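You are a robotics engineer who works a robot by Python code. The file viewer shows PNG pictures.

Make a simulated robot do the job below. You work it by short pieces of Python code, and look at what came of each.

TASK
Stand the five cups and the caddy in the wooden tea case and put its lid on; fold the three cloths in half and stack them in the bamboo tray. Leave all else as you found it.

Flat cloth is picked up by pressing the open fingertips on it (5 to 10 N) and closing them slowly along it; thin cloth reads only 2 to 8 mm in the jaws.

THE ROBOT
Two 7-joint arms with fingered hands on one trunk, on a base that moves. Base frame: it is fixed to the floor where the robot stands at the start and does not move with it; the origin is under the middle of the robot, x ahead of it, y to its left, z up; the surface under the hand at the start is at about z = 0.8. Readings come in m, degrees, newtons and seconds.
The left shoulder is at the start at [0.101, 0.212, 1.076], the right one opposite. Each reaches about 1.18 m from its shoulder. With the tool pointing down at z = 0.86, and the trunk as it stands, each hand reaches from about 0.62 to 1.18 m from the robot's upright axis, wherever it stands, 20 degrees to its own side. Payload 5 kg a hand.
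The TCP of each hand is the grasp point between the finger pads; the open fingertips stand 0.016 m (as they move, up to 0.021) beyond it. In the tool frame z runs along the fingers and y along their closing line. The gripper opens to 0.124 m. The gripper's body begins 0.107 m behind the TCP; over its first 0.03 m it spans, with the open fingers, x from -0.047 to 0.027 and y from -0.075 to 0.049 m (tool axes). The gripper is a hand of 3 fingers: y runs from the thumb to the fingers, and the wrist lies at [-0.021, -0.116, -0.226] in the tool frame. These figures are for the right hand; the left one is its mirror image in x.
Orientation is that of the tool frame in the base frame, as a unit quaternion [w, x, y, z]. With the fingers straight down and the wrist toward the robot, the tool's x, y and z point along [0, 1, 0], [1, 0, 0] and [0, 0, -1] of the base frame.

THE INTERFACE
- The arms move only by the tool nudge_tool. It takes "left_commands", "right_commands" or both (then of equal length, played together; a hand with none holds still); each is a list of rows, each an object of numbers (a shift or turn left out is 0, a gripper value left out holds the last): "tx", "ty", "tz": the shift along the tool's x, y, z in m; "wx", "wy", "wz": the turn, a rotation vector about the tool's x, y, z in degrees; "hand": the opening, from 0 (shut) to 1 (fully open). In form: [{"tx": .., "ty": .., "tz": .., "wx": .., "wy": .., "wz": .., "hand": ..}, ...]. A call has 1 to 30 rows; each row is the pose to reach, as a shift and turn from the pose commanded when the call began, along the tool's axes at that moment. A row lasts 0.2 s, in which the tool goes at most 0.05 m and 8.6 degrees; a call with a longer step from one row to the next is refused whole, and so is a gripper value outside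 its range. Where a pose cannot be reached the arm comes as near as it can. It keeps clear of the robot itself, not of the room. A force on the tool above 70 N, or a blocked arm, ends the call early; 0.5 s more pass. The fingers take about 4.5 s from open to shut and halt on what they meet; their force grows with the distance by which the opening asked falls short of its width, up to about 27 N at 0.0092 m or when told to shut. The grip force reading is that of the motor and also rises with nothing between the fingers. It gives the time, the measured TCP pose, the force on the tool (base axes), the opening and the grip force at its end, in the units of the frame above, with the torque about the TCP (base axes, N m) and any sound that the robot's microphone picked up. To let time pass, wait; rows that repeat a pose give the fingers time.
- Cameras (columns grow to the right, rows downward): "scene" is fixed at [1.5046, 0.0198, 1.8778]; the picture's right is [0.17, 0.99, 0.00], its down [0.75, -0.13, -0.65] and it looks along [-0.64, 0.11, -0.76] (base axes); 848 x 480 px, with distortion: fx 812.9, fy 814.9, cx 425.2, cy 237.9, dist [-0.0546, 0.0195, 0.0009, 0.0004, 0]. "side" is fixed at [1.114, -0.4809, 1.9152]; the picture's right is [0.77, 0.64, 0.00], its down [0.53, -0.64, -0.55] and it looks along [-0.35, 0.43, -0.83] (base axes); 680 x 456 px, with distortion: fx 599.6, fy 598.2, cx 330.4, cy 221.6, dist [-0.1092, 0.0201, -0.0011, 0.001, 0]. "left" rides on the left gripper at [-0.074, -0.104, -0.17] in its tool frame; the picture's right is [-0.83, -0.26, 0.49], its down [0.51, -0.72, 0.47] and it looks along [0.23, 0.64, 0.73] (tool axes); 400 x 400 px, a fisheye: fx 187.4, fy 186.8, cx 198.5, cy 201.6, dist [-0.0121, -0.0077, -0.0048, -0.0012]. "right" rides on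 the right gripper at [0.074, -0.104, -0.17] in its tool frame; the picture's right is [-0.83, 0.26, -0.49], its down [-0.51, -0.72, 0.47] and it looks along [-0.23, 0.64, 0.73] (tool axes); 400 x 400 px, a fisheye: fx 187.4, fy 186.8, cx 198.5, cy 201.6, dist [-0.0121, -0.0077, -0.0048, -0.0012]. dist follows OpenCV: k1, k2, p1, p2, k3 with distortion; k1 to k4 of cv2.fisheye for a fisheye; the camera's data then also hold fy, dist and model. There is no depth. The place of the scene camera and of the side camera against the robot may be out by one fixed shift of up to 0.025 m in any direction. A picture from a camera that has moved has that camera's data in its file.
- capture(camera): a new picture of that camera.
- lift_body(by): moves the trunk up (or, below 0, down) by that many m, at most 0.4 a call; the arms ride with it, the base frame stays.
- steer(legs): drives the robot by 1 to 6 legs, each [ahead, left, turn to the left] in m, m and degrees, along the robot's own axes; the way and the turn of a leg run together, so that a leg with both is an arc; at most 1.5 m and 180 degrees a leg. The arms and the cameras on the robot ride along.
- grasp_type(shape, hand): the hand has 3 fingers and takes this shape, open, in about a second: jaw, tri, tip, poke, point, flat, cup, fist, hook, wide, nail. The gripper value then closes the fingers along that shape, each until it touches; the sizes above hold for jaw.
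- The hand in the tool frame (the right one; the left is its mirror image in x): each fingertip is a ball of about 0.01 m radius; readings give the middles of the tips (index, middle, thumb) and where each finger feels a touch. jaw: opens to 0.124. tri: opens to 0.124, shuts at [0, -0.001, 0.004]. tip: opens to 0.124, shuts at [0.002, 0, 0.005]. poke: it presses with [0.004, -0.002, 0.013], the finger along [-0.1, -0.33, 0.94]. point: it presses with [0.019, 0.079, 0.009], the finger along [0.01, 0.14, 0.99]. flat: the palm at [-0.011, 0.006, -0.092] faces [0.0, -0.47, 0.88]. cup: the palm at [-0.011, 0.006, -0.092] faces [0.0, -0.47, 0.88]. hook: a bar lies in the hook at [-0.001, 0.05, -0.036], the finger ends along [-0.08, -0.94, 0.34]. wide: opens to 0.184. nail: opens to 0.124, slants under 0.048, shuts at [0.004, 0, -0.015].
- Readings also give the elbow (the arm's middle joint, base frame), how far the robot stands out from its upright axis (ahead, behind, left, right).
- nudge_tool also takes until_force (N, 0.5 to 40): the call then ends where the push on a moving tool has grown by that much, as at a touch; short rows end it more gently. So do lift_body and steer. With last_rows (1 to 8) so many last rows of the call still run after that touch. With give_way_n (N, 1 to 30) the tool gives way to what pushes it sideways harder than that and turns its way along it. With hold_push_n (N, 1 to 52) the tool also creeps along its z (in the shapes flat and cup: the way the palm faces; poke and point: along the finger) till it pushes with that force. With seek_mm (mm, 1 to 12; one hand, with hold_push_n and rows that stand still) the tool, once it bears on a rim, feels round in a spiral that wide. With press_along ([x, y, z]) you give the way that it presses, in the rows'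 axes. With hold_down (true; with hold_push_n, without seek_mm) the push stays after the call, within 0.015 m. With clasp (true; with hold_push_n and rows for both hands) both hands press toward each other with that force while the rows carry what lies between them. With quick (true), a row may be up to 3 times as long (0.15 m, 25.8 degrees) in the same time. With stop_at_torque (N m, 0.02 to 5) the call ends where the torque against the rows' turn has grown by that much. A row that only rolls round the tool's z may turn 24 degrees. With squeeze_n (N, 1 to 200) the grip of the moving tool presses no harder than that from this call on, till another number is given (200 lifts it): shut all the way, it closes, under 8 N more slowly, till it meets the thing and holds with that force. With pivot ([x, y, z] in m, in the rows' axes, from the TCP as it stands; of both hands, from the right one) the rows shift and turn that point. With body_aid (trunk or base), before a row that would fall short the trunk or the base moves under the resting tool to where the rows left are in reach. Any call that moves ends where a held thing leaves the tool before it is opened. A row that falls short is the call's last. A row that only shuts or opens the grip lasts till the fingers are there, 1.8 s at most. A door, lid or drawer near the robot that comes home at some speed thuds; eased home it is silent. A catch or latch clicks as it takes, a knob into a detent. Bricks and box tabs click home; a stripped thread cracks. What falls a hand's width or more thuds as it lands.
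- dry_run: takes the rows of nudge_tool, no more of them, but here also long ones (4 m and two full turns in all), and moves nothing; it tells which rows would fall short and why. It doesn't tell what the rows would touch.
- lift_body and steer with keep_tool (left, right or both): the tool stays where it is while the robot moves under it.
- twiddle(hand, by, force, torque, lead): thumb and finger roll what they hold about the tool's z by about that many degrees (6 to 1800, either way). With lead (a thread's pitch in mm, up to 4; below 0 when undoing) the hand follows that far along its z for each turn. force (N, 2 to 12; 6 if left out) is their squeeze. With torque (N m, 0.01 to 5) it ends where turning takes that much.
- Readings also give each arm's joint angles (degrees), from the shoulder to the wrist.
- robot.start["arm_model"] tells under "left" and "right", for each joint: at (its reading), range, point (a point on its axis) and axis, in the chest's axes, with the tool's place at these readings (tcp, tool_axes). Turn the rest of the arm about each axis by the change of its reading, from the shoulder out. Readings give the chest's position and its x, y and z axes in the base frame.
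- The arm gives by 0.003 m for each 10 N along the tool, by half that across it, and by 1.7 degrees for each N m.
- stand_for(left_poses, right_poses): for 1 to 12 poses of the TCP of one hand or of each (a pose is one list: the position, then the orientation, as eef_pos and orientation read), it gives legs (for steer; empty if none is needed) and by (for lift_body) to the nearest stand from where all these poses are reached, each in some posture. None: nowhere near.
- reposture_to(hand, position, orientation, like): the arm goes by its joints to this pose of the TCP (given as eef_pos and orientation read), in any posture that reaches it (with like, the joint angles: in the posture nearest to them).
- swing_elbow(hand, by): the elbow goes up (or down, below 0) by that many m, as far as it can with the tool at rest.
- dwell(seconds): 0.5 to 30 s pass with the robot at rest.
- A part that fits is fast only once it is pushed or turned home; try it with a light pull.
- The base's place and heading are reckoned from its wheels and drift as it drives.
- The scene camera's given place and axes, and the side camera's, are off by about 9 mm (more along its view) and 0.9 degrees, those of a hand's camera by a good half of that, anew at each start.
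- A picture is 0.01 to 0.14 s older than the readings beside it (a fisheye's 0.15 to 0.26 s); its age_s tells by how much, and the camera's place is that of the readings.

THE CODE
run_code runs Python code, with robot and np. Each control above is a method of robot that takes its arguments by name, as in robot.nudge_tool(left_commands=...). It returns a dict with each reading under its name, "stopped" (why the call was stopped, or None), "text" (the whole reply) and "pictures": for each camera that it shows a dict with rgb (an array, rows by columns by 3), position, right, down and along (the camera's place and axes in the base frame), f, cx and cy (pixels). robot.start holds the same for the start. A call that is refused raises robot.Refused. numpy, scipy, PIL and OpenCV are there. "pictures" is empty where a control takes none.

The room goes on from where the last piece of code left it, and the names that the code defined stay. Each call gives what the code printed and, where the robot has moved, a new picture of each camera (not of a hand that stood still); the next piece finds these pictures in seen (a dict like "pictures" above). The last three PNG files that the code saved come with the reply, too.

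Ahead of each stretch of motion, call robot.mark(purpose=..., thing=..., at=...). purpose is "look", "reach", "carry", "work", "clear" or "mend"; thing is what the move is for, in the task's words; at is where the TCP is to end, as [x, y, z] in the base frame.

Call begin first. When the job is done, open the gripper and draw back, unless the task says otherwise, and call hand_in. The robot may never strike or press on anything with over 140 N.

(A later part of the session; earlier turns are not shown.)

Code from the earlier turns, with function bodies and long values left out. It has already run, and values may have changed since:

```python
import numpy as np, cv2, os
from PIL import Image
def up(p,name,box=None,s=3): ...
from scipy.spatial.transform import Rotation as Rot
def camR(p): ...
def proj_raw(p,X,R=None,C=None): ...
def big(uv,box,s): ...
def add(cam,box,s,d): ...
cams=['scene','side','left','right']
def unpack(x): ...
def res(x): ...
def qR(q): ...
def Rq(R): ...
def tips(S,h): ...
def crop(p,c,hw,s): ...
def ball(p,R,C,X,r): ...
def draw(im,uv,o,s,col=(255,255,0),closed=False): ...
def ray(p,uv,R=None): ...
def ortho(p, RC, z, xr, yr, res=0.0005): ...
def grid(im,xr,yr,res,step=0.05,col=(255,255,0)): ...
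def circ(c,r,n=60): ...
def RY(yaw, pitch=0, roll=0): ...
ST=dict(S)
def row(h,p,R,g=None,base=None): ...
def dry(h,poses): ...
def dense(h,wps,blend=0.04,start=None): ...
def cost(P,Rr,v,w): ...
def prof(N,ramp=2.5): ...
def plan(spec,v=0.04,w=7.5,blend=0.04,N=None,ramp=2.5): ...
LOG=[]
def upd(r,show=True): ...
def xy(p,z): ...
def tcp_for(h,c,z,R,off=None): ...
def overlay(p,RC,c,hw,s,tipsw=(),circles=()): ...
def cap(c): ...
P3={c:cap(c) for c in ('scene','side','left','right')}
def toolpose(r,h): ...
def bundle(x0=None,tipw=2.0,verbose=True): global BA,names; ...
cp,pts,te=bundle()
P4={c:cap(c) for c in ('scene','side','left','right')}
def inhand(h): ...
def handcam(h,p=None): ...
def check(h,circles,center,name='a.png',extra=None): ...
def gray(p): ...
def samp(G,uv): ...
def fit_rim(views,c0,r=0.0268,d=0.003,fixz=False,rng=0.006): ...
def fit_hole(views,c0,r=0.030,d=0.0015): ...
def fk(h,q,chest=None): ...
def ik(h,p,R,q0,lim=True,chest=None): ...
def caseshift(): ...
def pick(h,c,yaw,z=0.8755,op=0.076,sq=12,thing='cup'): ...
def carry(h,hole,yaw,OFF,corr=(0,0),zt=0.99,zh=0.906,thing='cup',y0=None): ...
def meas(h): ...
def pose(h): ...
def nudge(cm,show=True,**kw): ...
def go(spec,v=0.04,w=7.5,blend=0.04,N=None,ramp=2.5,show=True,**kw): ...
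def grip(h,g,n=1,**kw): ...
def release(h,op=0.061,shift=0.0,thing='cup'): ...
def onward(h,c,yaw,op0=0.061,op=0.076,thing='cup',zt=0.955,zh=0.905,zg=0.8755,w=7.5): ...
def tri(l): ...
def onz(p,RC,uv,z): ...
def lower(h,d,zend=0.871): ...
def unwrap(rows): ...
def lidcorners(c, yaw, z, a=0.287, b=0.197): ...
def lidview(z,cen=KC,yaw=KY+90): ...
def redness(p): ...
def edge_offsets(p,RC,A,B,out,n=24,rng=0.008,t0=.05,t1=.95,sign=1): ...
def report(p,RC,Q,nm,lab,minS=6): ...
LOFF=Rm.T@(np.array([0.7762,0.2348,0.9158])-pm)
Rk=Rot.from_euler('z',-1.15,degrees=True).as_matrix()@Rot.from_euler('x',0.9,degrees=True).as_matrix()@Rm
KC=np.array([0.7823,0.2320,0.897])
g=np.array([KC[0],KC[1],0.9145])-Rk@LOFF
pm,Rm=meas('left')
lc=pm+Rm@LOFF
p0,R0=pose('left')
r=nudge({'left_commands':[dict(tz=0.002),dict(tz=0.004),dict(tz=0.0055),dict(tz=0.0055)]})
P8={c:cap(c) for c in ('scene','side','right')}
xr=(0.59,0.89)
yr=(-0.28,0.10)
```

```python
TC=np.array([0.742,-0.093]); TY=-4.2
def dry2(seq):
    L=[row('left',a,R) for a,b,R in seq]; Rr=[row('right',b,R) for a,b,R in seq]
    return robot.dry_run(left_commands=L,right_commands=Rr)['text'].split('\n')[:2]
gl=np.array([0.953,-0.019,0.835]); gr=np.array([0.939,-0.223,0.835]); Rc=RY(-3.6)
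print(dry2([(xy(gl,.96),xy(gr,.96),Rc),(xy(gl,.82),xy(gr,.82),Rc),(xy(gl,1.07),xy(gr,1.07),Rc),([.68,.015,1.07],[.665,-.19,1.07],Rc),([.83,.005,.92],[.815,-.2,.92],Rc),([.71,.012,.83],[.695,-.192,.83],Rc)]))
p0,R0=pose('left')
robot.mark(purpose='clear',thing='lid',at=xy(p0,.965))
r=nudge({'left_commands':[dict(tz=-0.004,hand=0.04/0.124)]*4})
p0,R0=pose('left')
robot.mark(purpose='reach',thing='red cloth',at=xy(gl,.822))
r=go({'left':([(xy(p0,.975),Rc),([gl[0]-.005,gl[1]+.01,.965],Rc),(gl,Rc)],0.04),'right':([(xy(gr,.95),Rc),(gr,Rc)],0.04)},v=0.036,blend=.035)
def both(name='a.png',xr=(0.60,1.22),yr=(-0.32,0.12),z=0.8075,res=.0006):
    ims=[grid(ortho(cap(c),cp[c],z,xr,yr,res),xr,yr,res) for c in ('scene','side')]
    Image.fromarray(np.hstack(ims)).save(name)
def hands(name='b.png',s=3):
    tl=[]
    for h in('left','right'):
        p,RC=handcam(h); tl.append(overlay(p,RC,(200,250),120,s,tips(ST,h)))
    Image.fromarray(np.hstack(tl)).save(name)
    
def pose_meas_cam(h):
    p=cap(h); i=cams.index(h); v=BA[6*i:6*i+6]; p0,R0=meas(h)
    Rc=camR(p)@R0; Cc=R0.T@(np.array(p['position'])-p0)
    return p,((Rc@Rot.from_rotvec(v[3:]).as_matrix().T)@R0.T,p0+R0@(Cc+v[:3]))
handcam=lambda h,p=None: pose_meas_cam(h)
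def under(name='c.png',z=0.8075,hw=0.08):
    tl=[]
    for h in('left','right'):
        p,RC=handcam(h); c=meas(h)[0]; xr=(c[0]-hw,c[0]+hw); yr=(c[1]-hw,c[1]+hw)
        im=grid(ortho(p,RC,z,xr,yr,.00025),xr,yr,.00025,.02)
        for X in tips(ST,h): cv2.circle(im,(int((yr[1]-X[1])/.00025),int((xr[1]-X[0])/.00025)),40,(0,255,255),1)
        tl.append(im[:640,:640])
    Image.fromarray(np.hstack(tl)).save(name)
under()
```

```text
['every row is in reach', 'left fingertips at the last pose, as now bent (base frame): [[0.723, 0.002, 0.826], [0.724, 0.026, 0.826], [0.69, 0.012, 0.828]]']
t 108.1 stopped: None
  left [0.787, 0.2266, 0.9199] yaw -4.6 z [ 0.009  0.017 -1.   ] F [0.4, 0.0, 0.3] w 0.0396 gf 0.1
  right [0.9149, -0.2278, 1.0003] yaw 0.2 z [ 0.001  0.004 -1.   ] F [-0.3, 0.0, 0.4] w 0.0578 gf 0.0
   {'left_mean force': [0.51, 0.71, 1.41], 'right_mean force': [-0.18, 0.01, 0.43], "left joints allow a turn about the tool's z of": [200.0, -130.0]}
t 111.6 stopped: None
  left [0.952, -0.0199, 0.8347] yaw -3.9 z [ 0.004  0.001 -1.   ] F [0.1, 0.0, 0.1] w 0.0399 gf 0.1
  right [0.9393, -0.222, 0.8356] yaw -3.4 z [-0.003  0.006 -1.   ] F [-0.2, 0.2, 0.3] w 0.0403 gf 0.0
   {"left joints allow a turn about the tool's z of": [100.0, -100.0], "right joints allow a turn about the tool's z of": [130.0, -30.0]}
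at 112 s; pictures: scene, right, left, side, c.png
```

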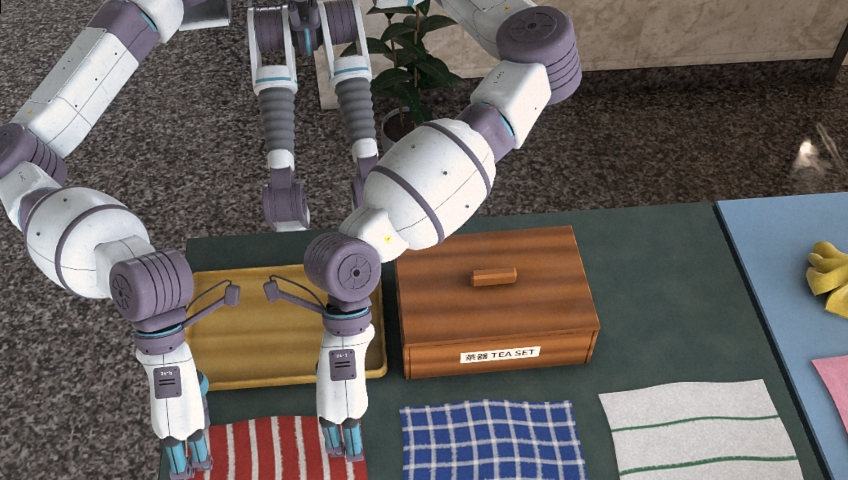

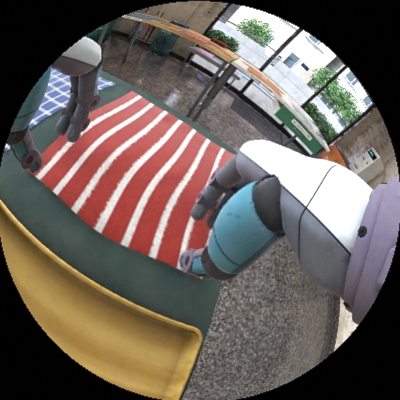

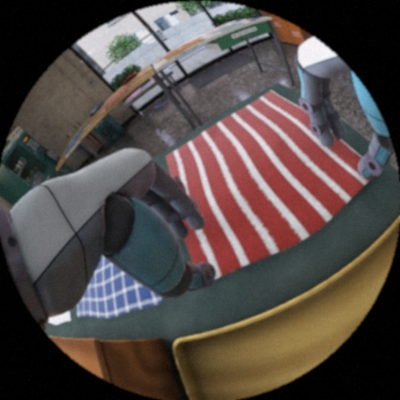

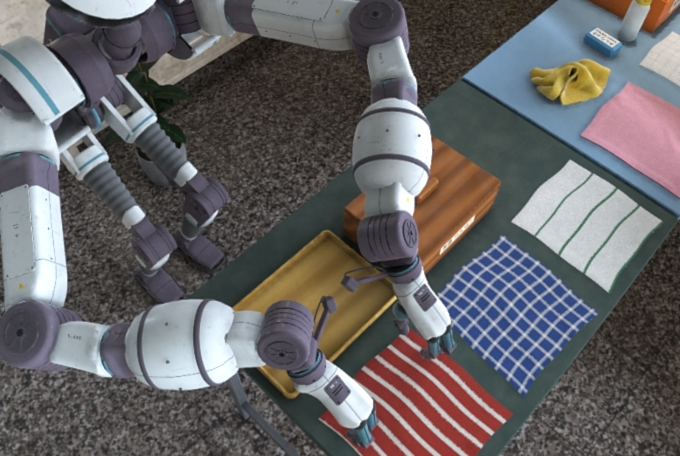

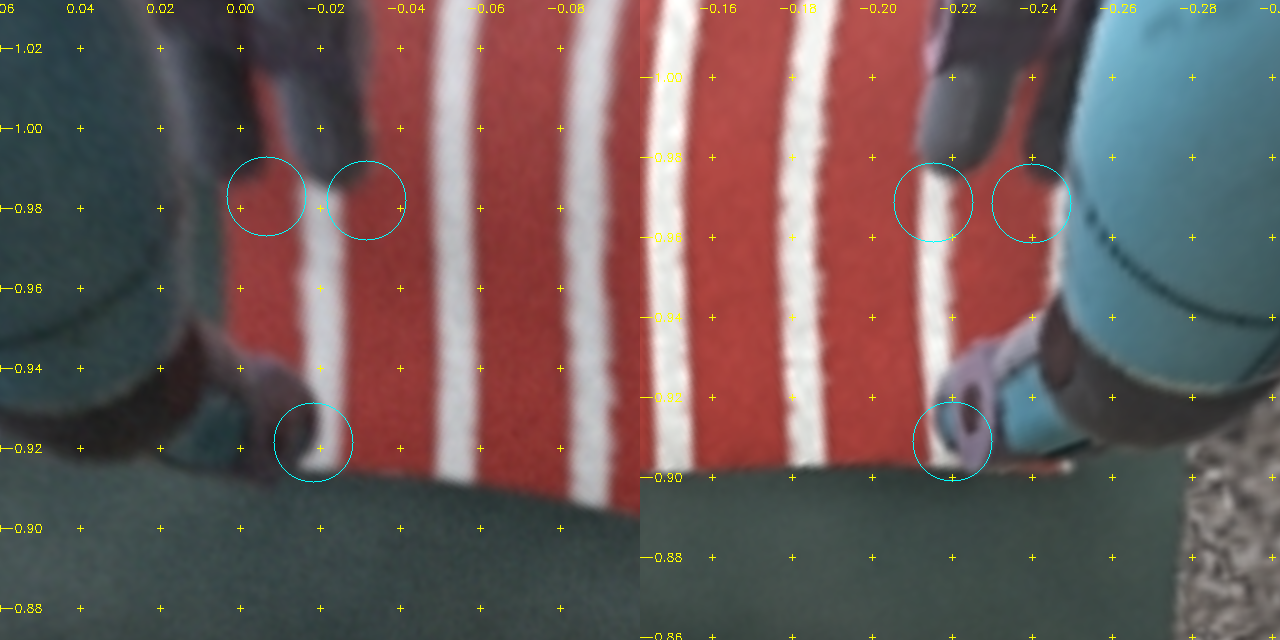

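```python
print(ST['left_fingertips'],ST['right_fingertips'])
def lvl(h):
    t=np.array(ST[h+'_fingertips']); return np.degrees(np.arctan2(t[:2,2].mean()-t[2,2],t[:2,1].mean()-t[2,1]))
print(lvl('left'),lvl('right'))
Rc=RY(-3.6,1.3)
gl=np.array([0.954,-0.020,0.8225]); gr=np.array([0.940,-0.222,0.8225])
robot.mark(purpose='reach',thing='red cloth',at=gl.tolist())
r=go({'left':([(gl,Rc)],None),'right':([(gr,Rc)],None)},v=0.005,ramp=1)
robot.mark(purpose='work',thing='red cloth',at=gl.tolist())
rows=[dict(hand=0.04/0.124)]*3
r=nudge({'left_commands':rows,'right_commands':rows},hold_push_n=7)
print(r['text'])
```

```text
[[-0.0096, 0.0306, 0.0053], [0.0154, 0.0298, 0.0051], [-0.0004, -0.0308, 0.0041]] [[0.0083, 0.0289, 0.0053], [-0.0162, 0.0301, 0.0051], [0.0001, -0.0304, 0.0024]]
1.0330906104742068 2.67631865514967
t 112.7 stopped: None
  left [0.9532, -0.0213, 0.8217] yaw -3.9 z [ 0.017 -0.001 -1.   ] F [0.3, 0.1, 0.0] w 0.0399 gf 0.1
  right [0.9406, -0.2208, 0.8227] yaw -3.4 z [ 0.02   0.002 -1.   ] F [-0.2, 0.0, 0.6] w 0.0403 gf 0.1
   {"left joints allow a turn about the tool's z of": [100.0, -100.0], "right joints allow a turn about the tool's z of": [140.0, -30.0]}
t 113.7 stopped: None
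  left [0.9529, -0.0213, 0.8203] yaw -4.0 z [ 0.016 -0.002 -1.   ] F [0.0, 0.2, 6.8] w 0.0406 gf 0.0
  right [0.9395, -0.221, 0.8222] yaw -3.3 z [ 0.02   0.002 -1.   ] F [0.9, -0.1, 6.3] w 0.0409 gf 0.1
   {'left_mean force': [0.04, 0.32, 4.47], 'left_touch': [None, None, [-0.0039, -0.0353, 0.0159]], 'right_mean force': [0.21, -0.2, 4.6], "left joints allow a turn about the tool's z of": [100.0, -100.0], "right joints allow a turn about the tool's z of": [140.0, -30.0]}
t: 113.7
left_eef_pos: [0.9529, -0.0213, 0.8203]
left_orientation: [0.006, 0.731, 0.682, 0.005]
left_force: [0.0, 0.2, 6.8]
left_mean force: [0.04, 0.32, 4.47]
left_torque: [0.04, 0.21, -0.03]
left_grip_width: 0.0406
left_grasp_force: 0.0
left_shape: jaw
left_fingertips: [[-0.0094, 0.0298, 0.0051], [0.0154, 0.0298, 0.0051], [0.0006, -0.0309, 0.003]]
left_touch: [-, -, [-0.0039, -0.0353, 0.0159]]
left_joint angles: [134.1, 19.9, -107.0, 77.0, 65.8, -57.1, 64.9]
left_elbow: [0.5588, 0.3421, 1.1301]
right_eef_pos: [0.9395, -0.221, 0.8222]
right_orientation: [0.006, 0.727, 0.686, 0.008]
right_force: [0.9, -0.1, 6.3]
right_mean force: [0.21, -0.2, 4.6]
right_torque: [0.0, 0.16, -0.01]
right_grip_width: 0.0409
right_grasp_force: 0.1
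right_shape: jaw
right_fingertips: [[0.0083, 0.0289, 0.0053], [-0.0162, 0.0301, 0.0051], [0.0001, -0.0304, 0.0024]]
right_joint angles: [106.3, 40.0, -63.0, 86.4, -132.9, 74.5, -134.9]
right_elbow: [0.469, -0.4951, 0.9609]
left joints allow a turn about the tool's z of: [100.0, -100.0]
right joints allow a turn about the tool's z of: [140.0, -30.0]
trunk travel left (down, up): [-0.268, 0.296]
robot x, y, heading: [-0.0028, 0.0012, 0.0]
stands out: [1.03, 0.3, 0.43, 0.59]
chest position: [0.0832, 0.0002, 1.0913]
chest axes: [[0.8046, -0.0001, -0.5939], [-0.0001, 1.0, -0.0002], [0.5939, 0.0002, 0.8046]]
at 114 s; pictures: scene, right, left, side
```

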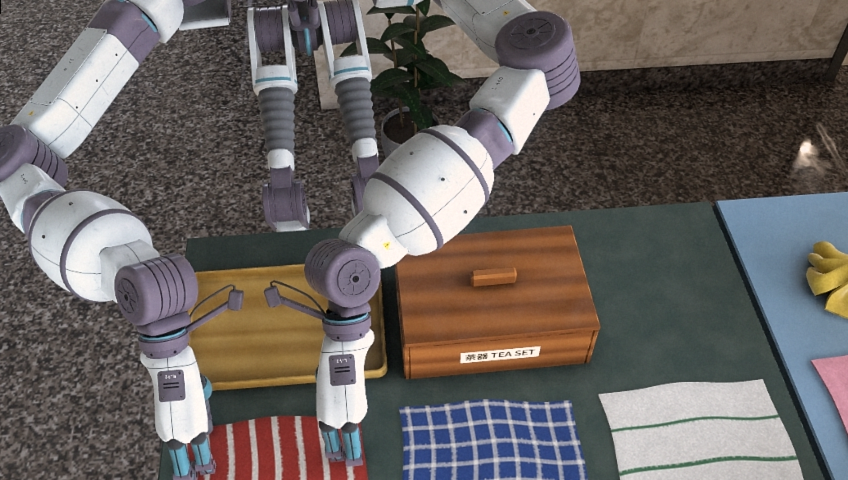

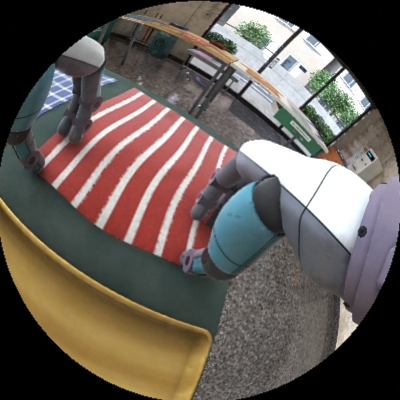

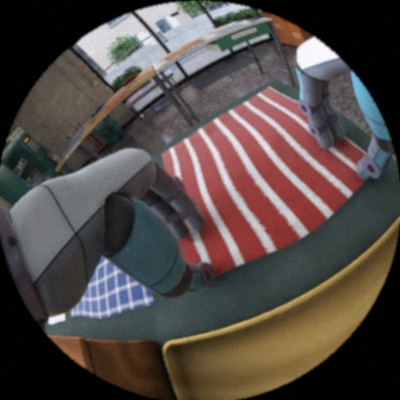

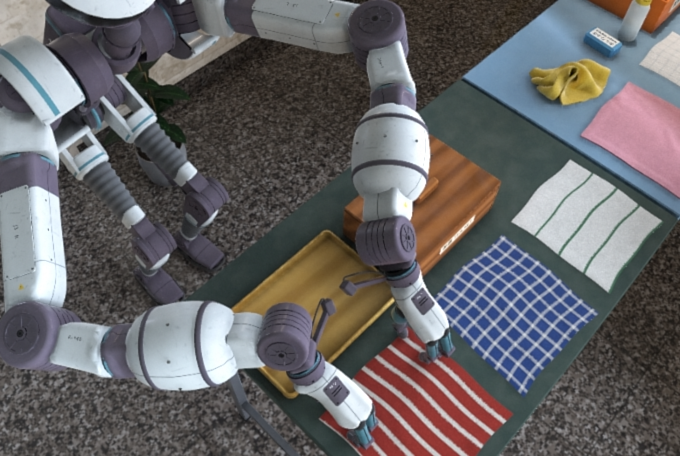

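```python
def cop(h):
    F=ST[h+'_force'];Tq=ST[h+'_torque']; return round(-(Tq[1]+0.015*F[0])/max(F[2],.5),4)
cm={}
for h in('left','right'):
    p0,R0=pose(h); w=np.degrees(Rot.from_matrix(R0.T@RY(-3.6,-1.0)).as_rotvec())
    cm[h+'_commands']=[dict(wx=float(w[0]*k)) for k in (.5,1,1,1)]
print(cm)
r=nudge(cm,hold_push_n=7)
print(cop('left'),cop('right'),ST['left_torque'],ST['right_torque'])
```

```text
{'left_commands': [{'wx': 0.946814228619661}, {'wx': 1.893628457239322}, {'wx': 1.893628457239322}, {'wx': 1.893628457239322}], 'right_commands': [{'wx': 1.064601557937709}, {'wx': 2.129203115875418}, {'wx': 2.129203115875418}, {'wx': 2.129203115875418}]}
t 115.0 stopped: None
  left [0.9536, -0.0209, 0.8203] yaw -3.8 z [ 0.     0.003 -1.   ] F [0.3, -0.8, 6.7] w 0.0389 gf 0.1
  right [0.9402, -0.221, 0.8222] yaw -3.3 z [-0.004  0.007 -1.   ] F [1.4, 0.1, 7.0] w 0.0403 gf 0.0
   {'left_mean force': [0.33, -0.74, 6.69], 'left_touch': [None, None, [-0.006, -0.0359, 0.0166]], 'right_mean force': [1.52, 0.07, 6.27], "left joints allow a turn about the tool's z of": [100.0, -100.0], "right joints allow a turn about the tool's z of": [130.0, -30.0]}
0.0098 0.0213 [0.02, -0.07, 0.03] [-0.12, -0.17, 0.01]
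at 115 s; pictures: scene, side
```

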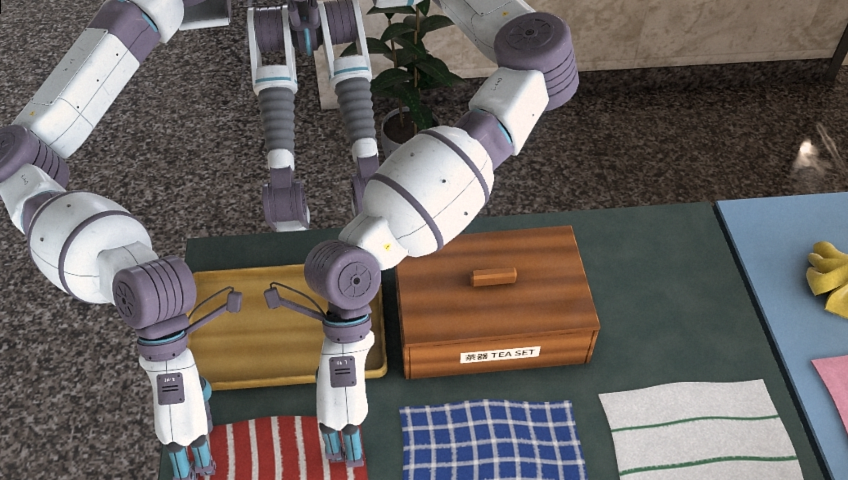

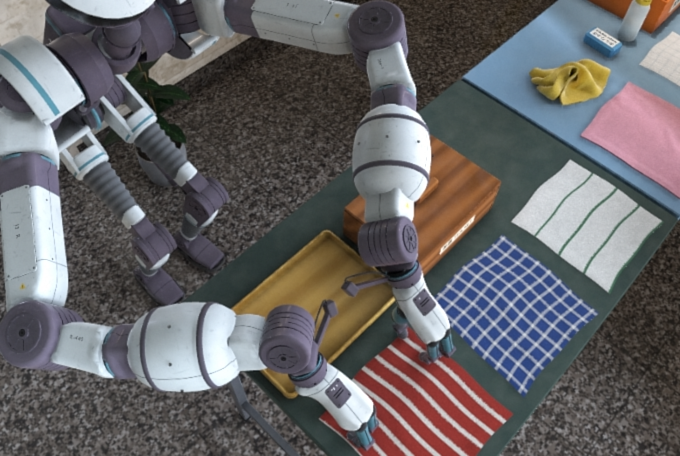

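```python
ops=[0.036,0.032,0.028,0.024,0.020,0.016,0.012,0.0,0.0,0.0,0.0]
r=nudge({'left_commands':[dict(wx=-0.1,hand=o/0.124) for o in ops],'right_commands':[dict(wx=-0.4,hand=o/0.124) for o in ops]},hold_push_n=7,squeeze_n=25)
print(cop('left'),cop('right'),ST['left_fingertips'],ST['right_fingertips'])
hands()
```

```text
t 116.2 stopped: stopped in row 3 (right hand): the held thing left the tool; the commanded pose is now the measured one
  left [0.9542, -0.0211, 0.8181] yaw -3.8 z [ 0.002  0.004 -1.   ] F [0.1, 0.1, -0.1] w 0.0178 gf 19.3
  right [0.9408, -0.2214, 0.8209] yaw -3.2 z [-0.003  0.006 -1.   ] F [0.1, 0.1, 0.7] w 0.0218 gf 20.3
   {'left_mean force': [3.07, -0.3, 4.99], 'right_mean force': [3.11, 0.08, 5.81], "left joints allow a turn about the tool's z of": [100.0, -100.0], "right joints allow a turn about the tool's z of": [130.0, -30.0], 'stopped in row 3 (right hand)': 'the held thing left the tool; the commanded pose is now the measured one'}
0.017 0.0264 [[-0.0091, 0.0112, 0.0015], [0.0147, 0.0153, 0.0023], [-0.0021, -0.0036, -0.0018]] [[0.0081, 0.0156, 0.002], [-0.015, 0.0203, 0.0028], [0.0015, -0.0135, 0.0016]]
at 117 s; pictures: scene, right, left, side, b.png
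```

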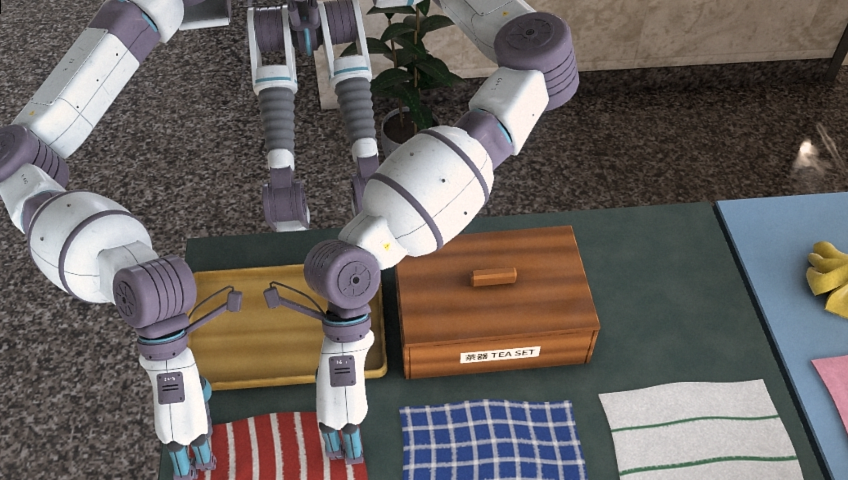

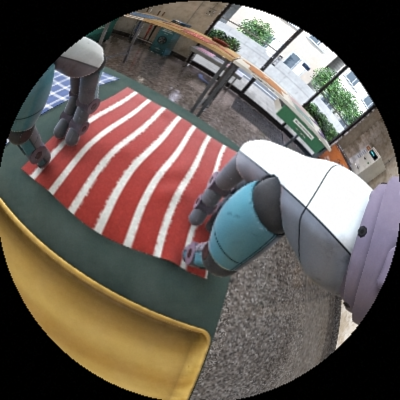

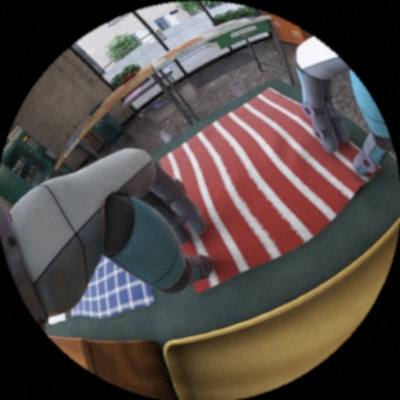

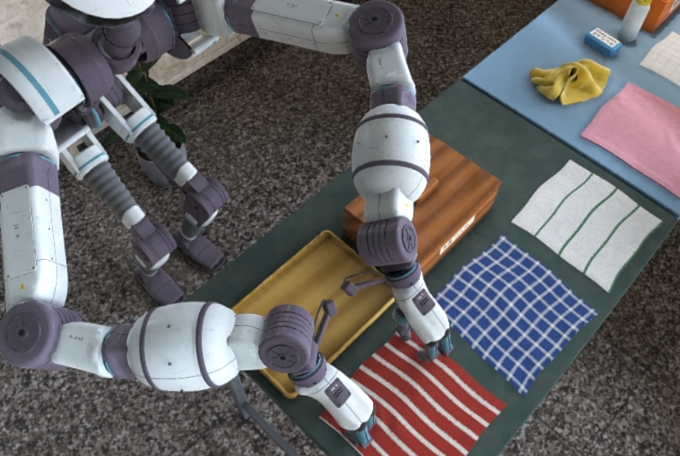

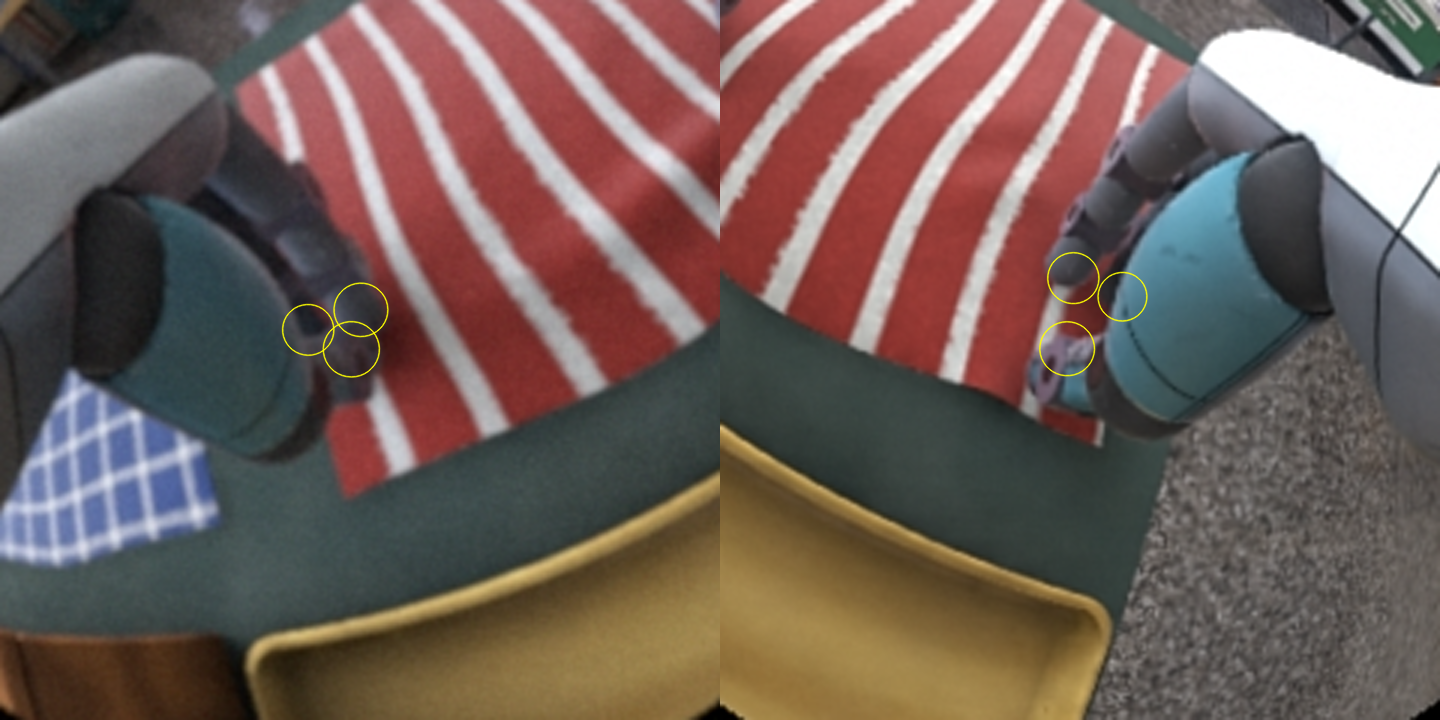

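```python
print(LOG[-1]['text'])
r=robot.capture(camera='left'); print(r['text'])
tl=[]
for h,c in(('left',(195,255)),('right',(200,245)),('left',(345,150)),('right',(55,145))):
    tl.append(crop(cap(h),c,50,7)[0])
Image.fromarray(np.vstack([np.hstack(tl[:2]),np.hstack(tl[2:])])).save('a.png')
under()
```

```text
t: 116.2
left_eef_pos: [0.9542, -0.0211, 0.8181]
left_orientation: [-0.001, 0.73, 0.683, 0.002]
left_force: [0.1, 0.1, -0.1]
left_mean force: [3.07, -0.3, 4.99]
left_torque: [-0.03, -0.01, -0.02]
left_grip_width: 0.0178
left_grasp_force: 19.3
left_shape: jaw
left_fingertips: [[-0.0091, 0.0112, 0.0015], [0.0147, 0.0153, 0.0023], [-0.0021, -0.0036, -0.0018]]
left_joint angles: [133.9, 19.6, -106.7, 76.3, 66.6, -57.5, 64.0]
left_elbow: [0.5599, 0.34, 1.128]
right_eef_pos: [0.9408, -0.2214, 0.8209]
right_orientation: [-0.003, 0.727, 0.687, 0.001]
right_force: [0.1, 0.1, 0.7]
right_mean force: [3.11, 0.08, 5.81]
right_torque: [-0.03, -0.02, -0.02]
right_grip_width: 0.0218
right_grasp_force: 20.3
right_shape: jaw
right_fingertips: [[0.0081, 0.0156, 0.002], [-0.015, 0.0203, 0.0028], [0.0015, -0.0135, 0.0016]]
right_joint angles: [106.6, 39.6, -63.0, 85.3, -131.6, 75.0, -135.8]
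right_elbow: [0.472, -0.492, 0.962]
left joints allow a turn about the tool's z of: [100.0, -100.0]
right joints allow a turn about the tool's z of: [130.0, -30.0]
trunk travel left (down, up): [-0.268, 0.296]
robot x, y, heading: [-0.003, 0.0012, 0.0]
stands out: [1.02, 0.3, 0.43, 0.59]
chest position: [0.0837, 0.0, 1.0911]
chest axes: [[0.804, -0.0001, -0.5946], [0.0, 1.0, -0.0001], [0.5946, 0.0001, 0.804]]
stopped in row 3 (right hand): the held thing left the tool; the commanded pose is now the measured one
taken
at 117 s; pictures: a.png, c.png
```

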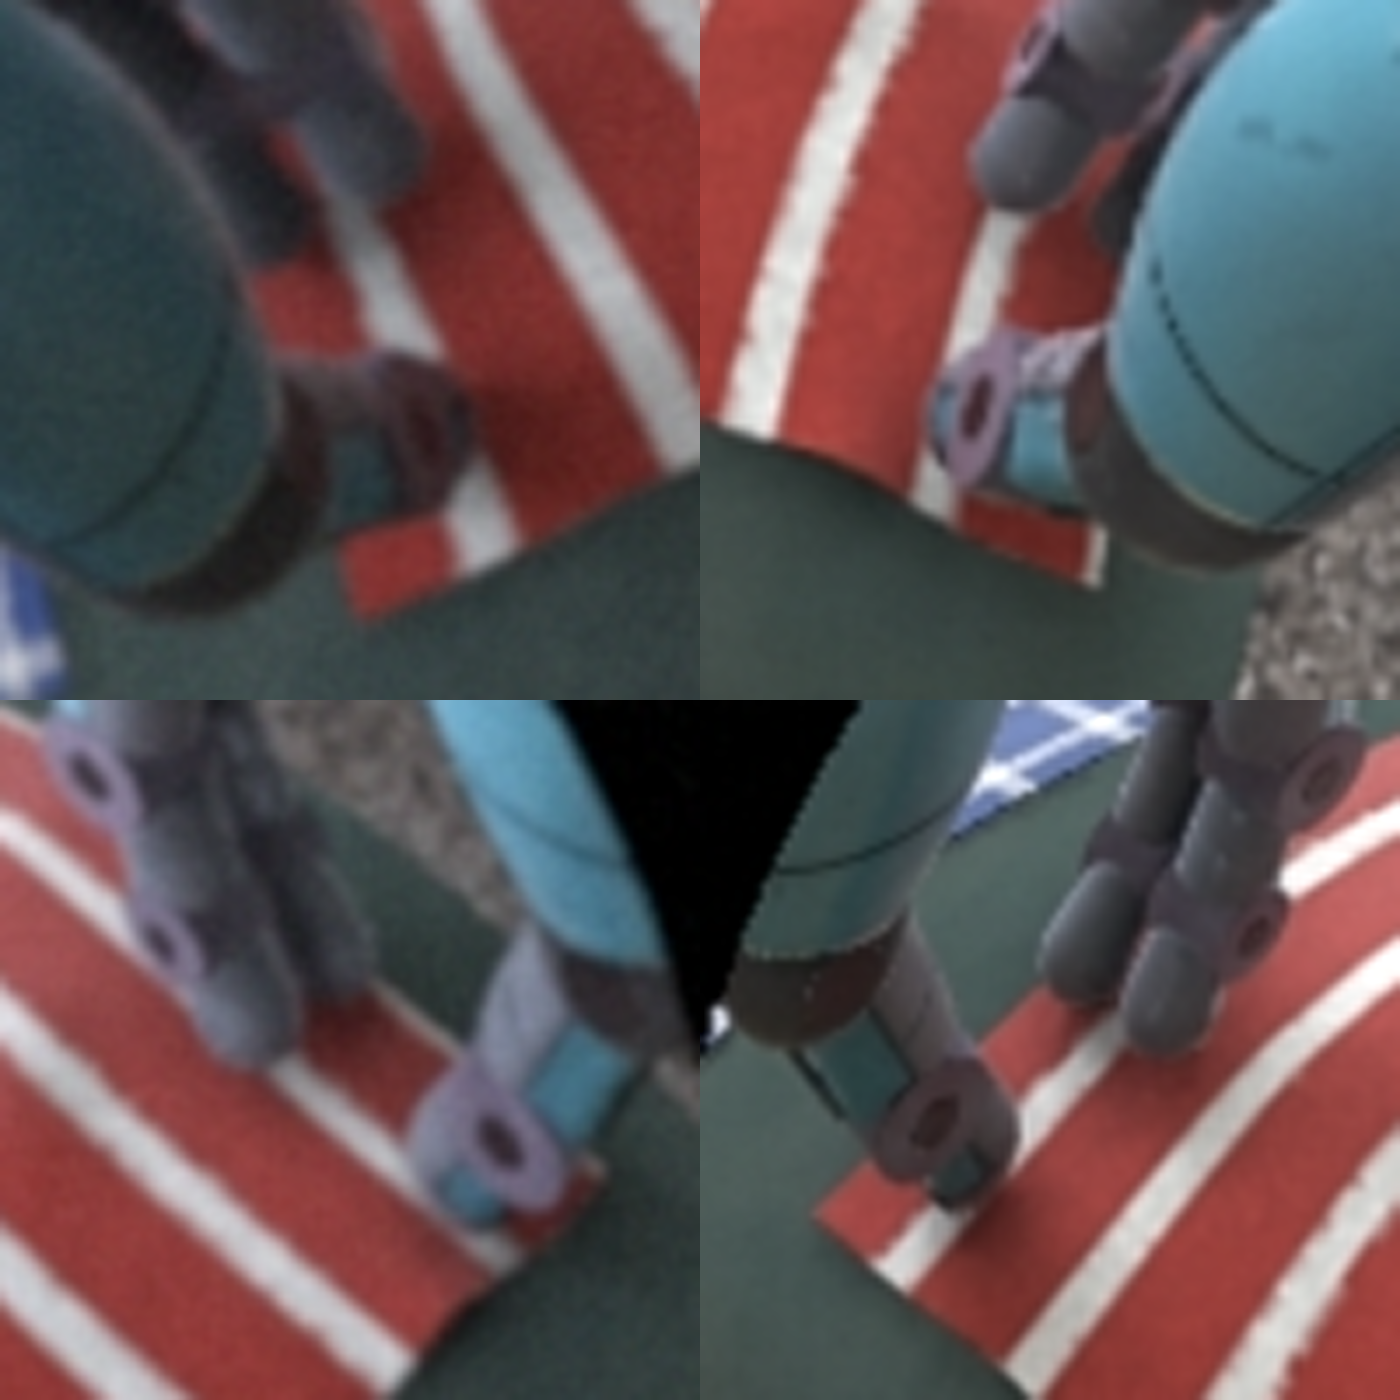

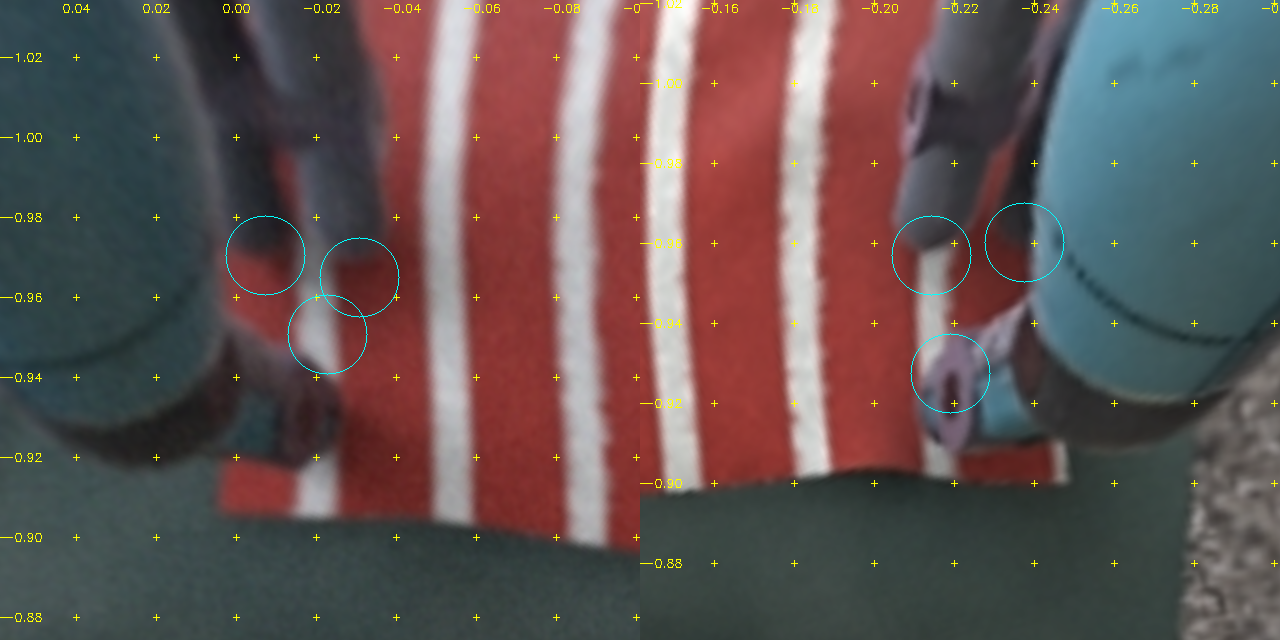

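```python
robot.mark(purpose='mend',thing='red cloth',at=[0.955,-0.021,0.821])
Rc=RY(-3.6,0.7); cm={}
for h,g in (('left',[0.956,-0.0215,0.8205]),('right',[0.950,-0.2205,0.8225])):
    p0,R0=pose(h); g=np.array(g); u=np.array([0,0,.005])
    cm[h+'_commands']=[row(h,p0+u*.7,R0,0.028/.124),row(h,p0+u,R0,0.05/.124),row(h,(p0+g)/2+u,Rc),row(h,g+u,Rc),row(h,g+u*.8,Rc),row(h,g+u*.4,Rc),row(h,g,Rc)]
r=nudge(cm,squeeze_n=200)
rows=[dict(hand=0.05/0.124)]*4
r=nudge({'left_commands':rows,'right_commands':rows},hold_push_n=7)
print(cop('left'),cop('right'),ST['left_fingertips'],ST['right_fingertips'])
under()
```

```text
t 119.2 stopped: None
  left [0.9566, -0.0217, 0.8206] yaw -3.8 z [ 0.01   0.001 -1.   ] F [0.4, 0.4, 3.8] w 0.0505 gf 0.1
  right [0.95, -0.2205, 0.8222] yaw -3.7 z [ 0.01   0.004 -1.   ] F [0.2, -0.4, 2.1] w 0.0495 gf 0.1
   {"left joints allow a turn about the tool's z of": [100.0, -100.0], "right joints allow a turn about the tool's z of": [130.0, -30.0]}
t 120.4 stopped: None
  left [0.9565, -0.0217, 0.8205] yaw -3.8 z [ 0.01   0.001 -1.   ] F [0.3, 0.5, 7.5] w 0.0505 gf 0.0
  right [0.9499, -0.2205, 0.8219] yaw -3.7 z [ 0.01   0.004 -1.   ] F [1.3, -0.4, 5.8] w 0.0508 gf 0.1
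   {'left_mean force': [0.63, 0.23, 5.72], 'right_mean force': [0.63, -0.33, 5.16], "left joints allow a turn about the tool's z of": [100.0, -100.0], "right joints allow a turn about the tool's z of": [130.0, -30.0]}
-0.0139 -0.0172 [[-0.008, 0.0351, 0.0058], [0.0156, 0.0349, 0.0052], [0.0002, -0.0367, 0.0045]] [[0.0077, 0.0347, 0.0051], [-0.0149, 0.0342, 0.0054], [-0.0001, -0.0362, 0.0032]]
at 120 s; pictures: scene, right, left, side, c.png
```

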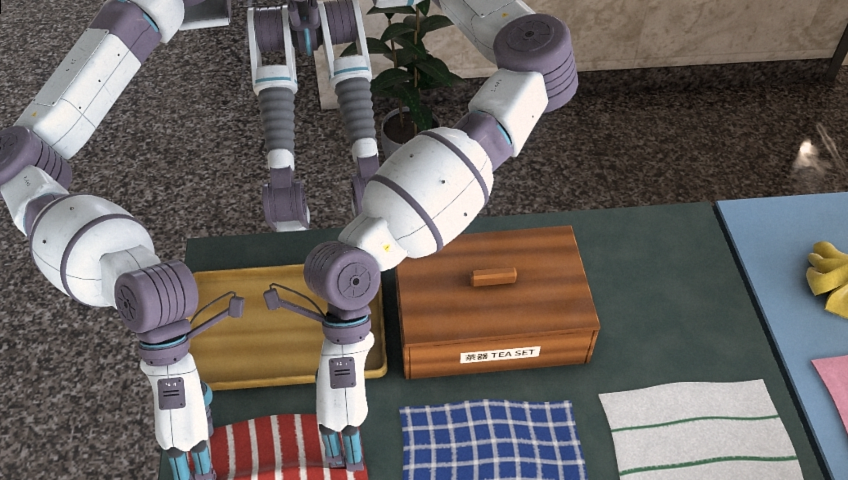

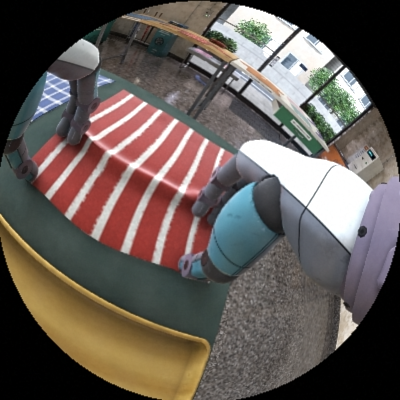

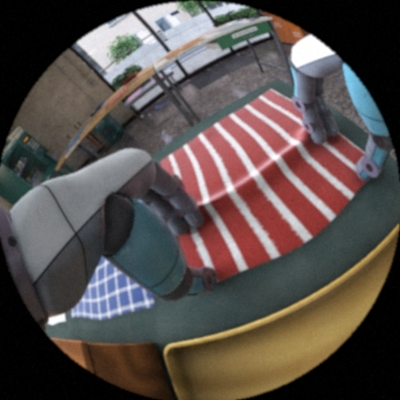

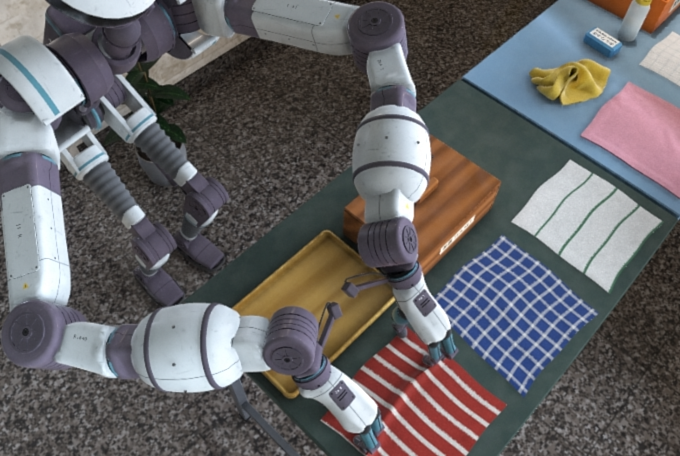

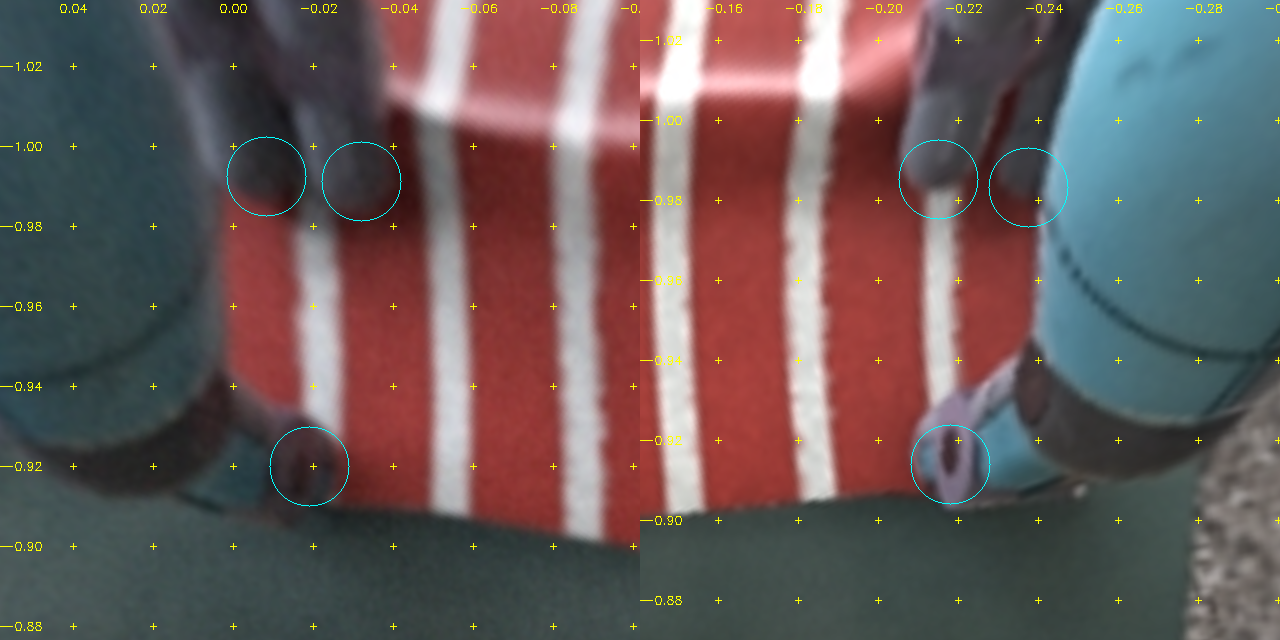

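```python
robot.mark(purpose='work',thing='red cloth',at=[0.955,-0.021,0.821])
rows=[dict(hand=0.0)]*4
r=nudge({'left_commands':rows,'right_commands':rows},hold_push_n=7)
print(cop('left'),cop('right'),ST['left_fingertips'],ST['right_fingertips'])
def zoom4(name='a.png'):
    tl=[]
    for h,c in(('left',(195,255)),('right',(200,245)),('left',(345,150)),('right',(55,145))):
        tl.append(crop(cap(h),c,50,6)[0])
    Image.fromarray(np.vstack([np.hstack(tl[:2]),np.hstack(tl[2:])])).save(name)
zoom4()
```

```text
t 124.1 stopped: None
  left [0.9562, -0.0228, 0.8191] yaw -3.8 z [ 0.014 -0.    -1.   ] F [0.9, -2.1, 8.0] w 0.0 gf 27.2
  right [0.9502, -0.2187, 0.8215] yaw -3.7 z [ 0.014  0.008 -1.   ] F [2.4, 2.7, 7.5] w 0.0 gf 27.1
   {'left_mean force': [0.47, -2.36, 7.07], 'right_mean force': [1.32, 2.51, 8.33], "left joints allow a turn about the tool's z of": [100.0, -100.0], "right joints allow a turn about the tool's z of": [130.0, -30.0]}
0.0008 -0.0128 [[-0.0089, -0.0023, 0.0032], [0.0148, 0.0068, 0.0033], [0.0048, -0.0096, 0.0013]] [[0.0098, 0.0021, 0.0049], [-0.0146, 0.0019, 0.0039], [-0.001, -0.0138, 0.0028]]
at 124 s; pictures: scene, right, left, side, a.png
```

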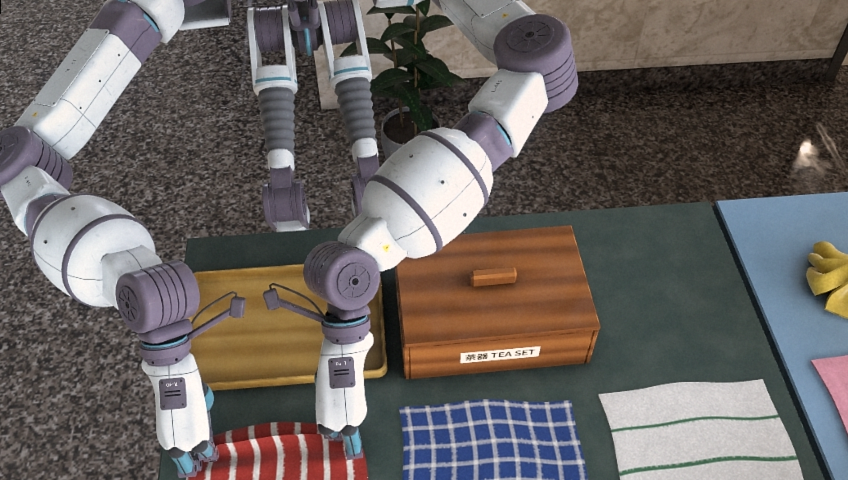

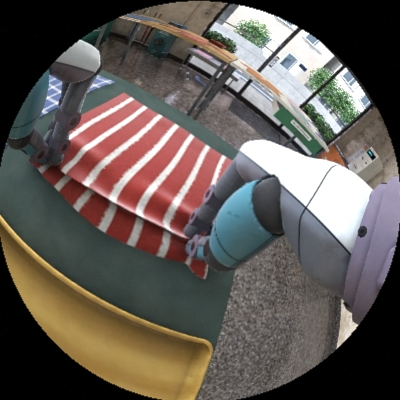

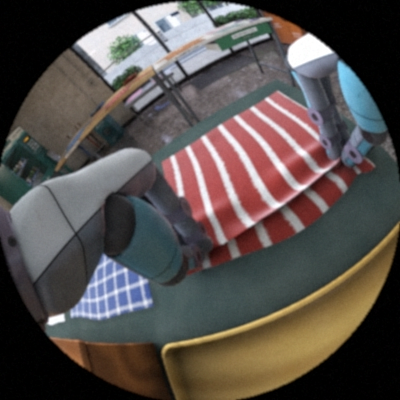

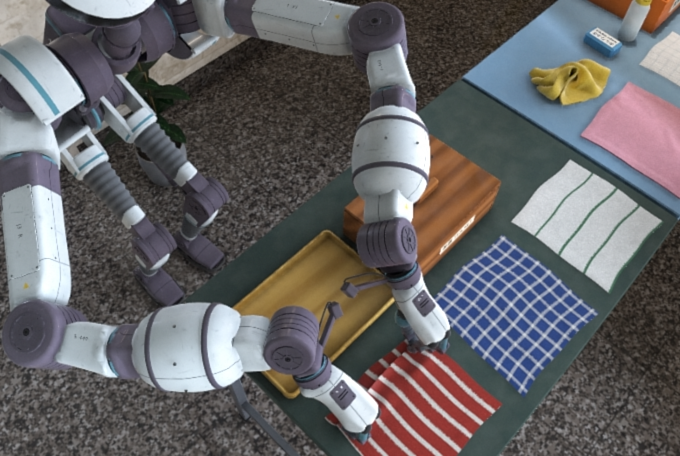

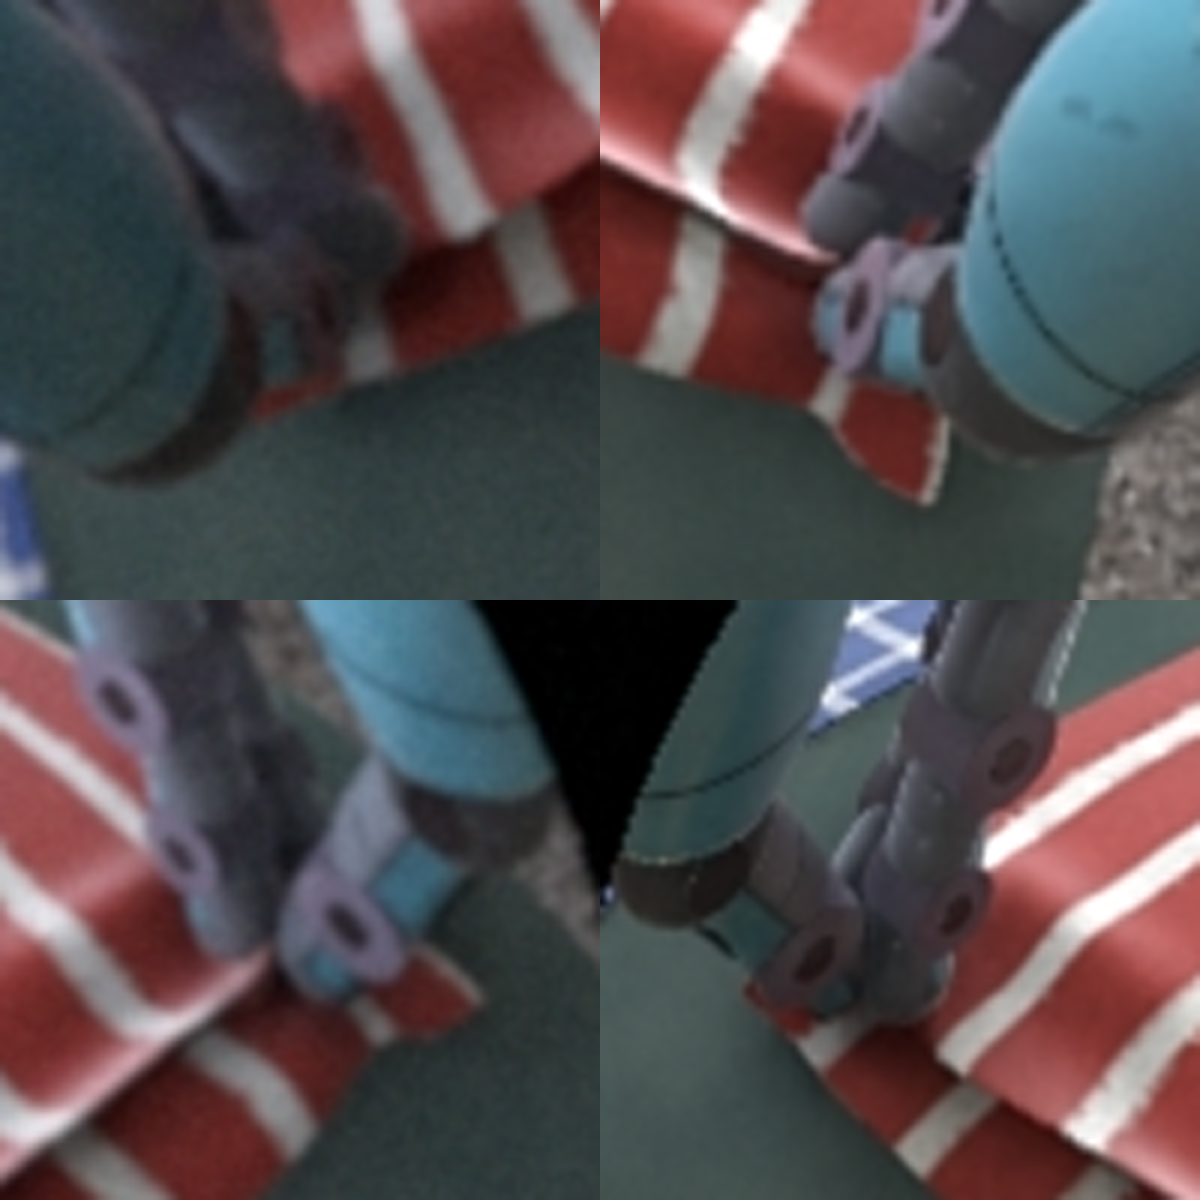

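```python
robot.mark(purpose='carry',thing='red cloth',at=[0.956,-0.022,0.865])
pl,Rl=pose('left'); pr,Rr=pose('right')
r=go({'left':([(pl+[0,0,.045],Rl)],None),'right':([(pr+[0,0,.043],Rr)],None)},v=0.01,ramp=2)
print(ST['left_fingertips'],ST['right_fingertips'])
zoom4()
```

```text
t 126.6 stopped: None
  left [0.9567, -0.0216, 0.8604] yaw -3.8 z [ 0.008 -0.    -1.   ] F [0.1, -1.8, -0.3] w 0.0 gf 26.9
  right [0.951, -0.2195, 0.8592] yaw -3.7 z [ 0.011  0.005 -1.   ] F [-0.2, 1.9, 0.3] w 0.0 gf 27.0
   {"left joints allow a turn about the tool's z of": [100.0, -100.0], "right joints allow a turn about the tool's z of": [130.0, -30.0]}
[[-0.0089, -0.0023, 0.0032], [0.0158, 0.0074, 0.0027], [0.0038, -0.0089, 0.0018]] [[0.0098, 0.0021, 0.0049], [-0.0146, 0.0019, 0.0039], [-0.001, -0.0138, 0.0028]]
at 127 s; pictures: scene, right, left, side, a.png
```

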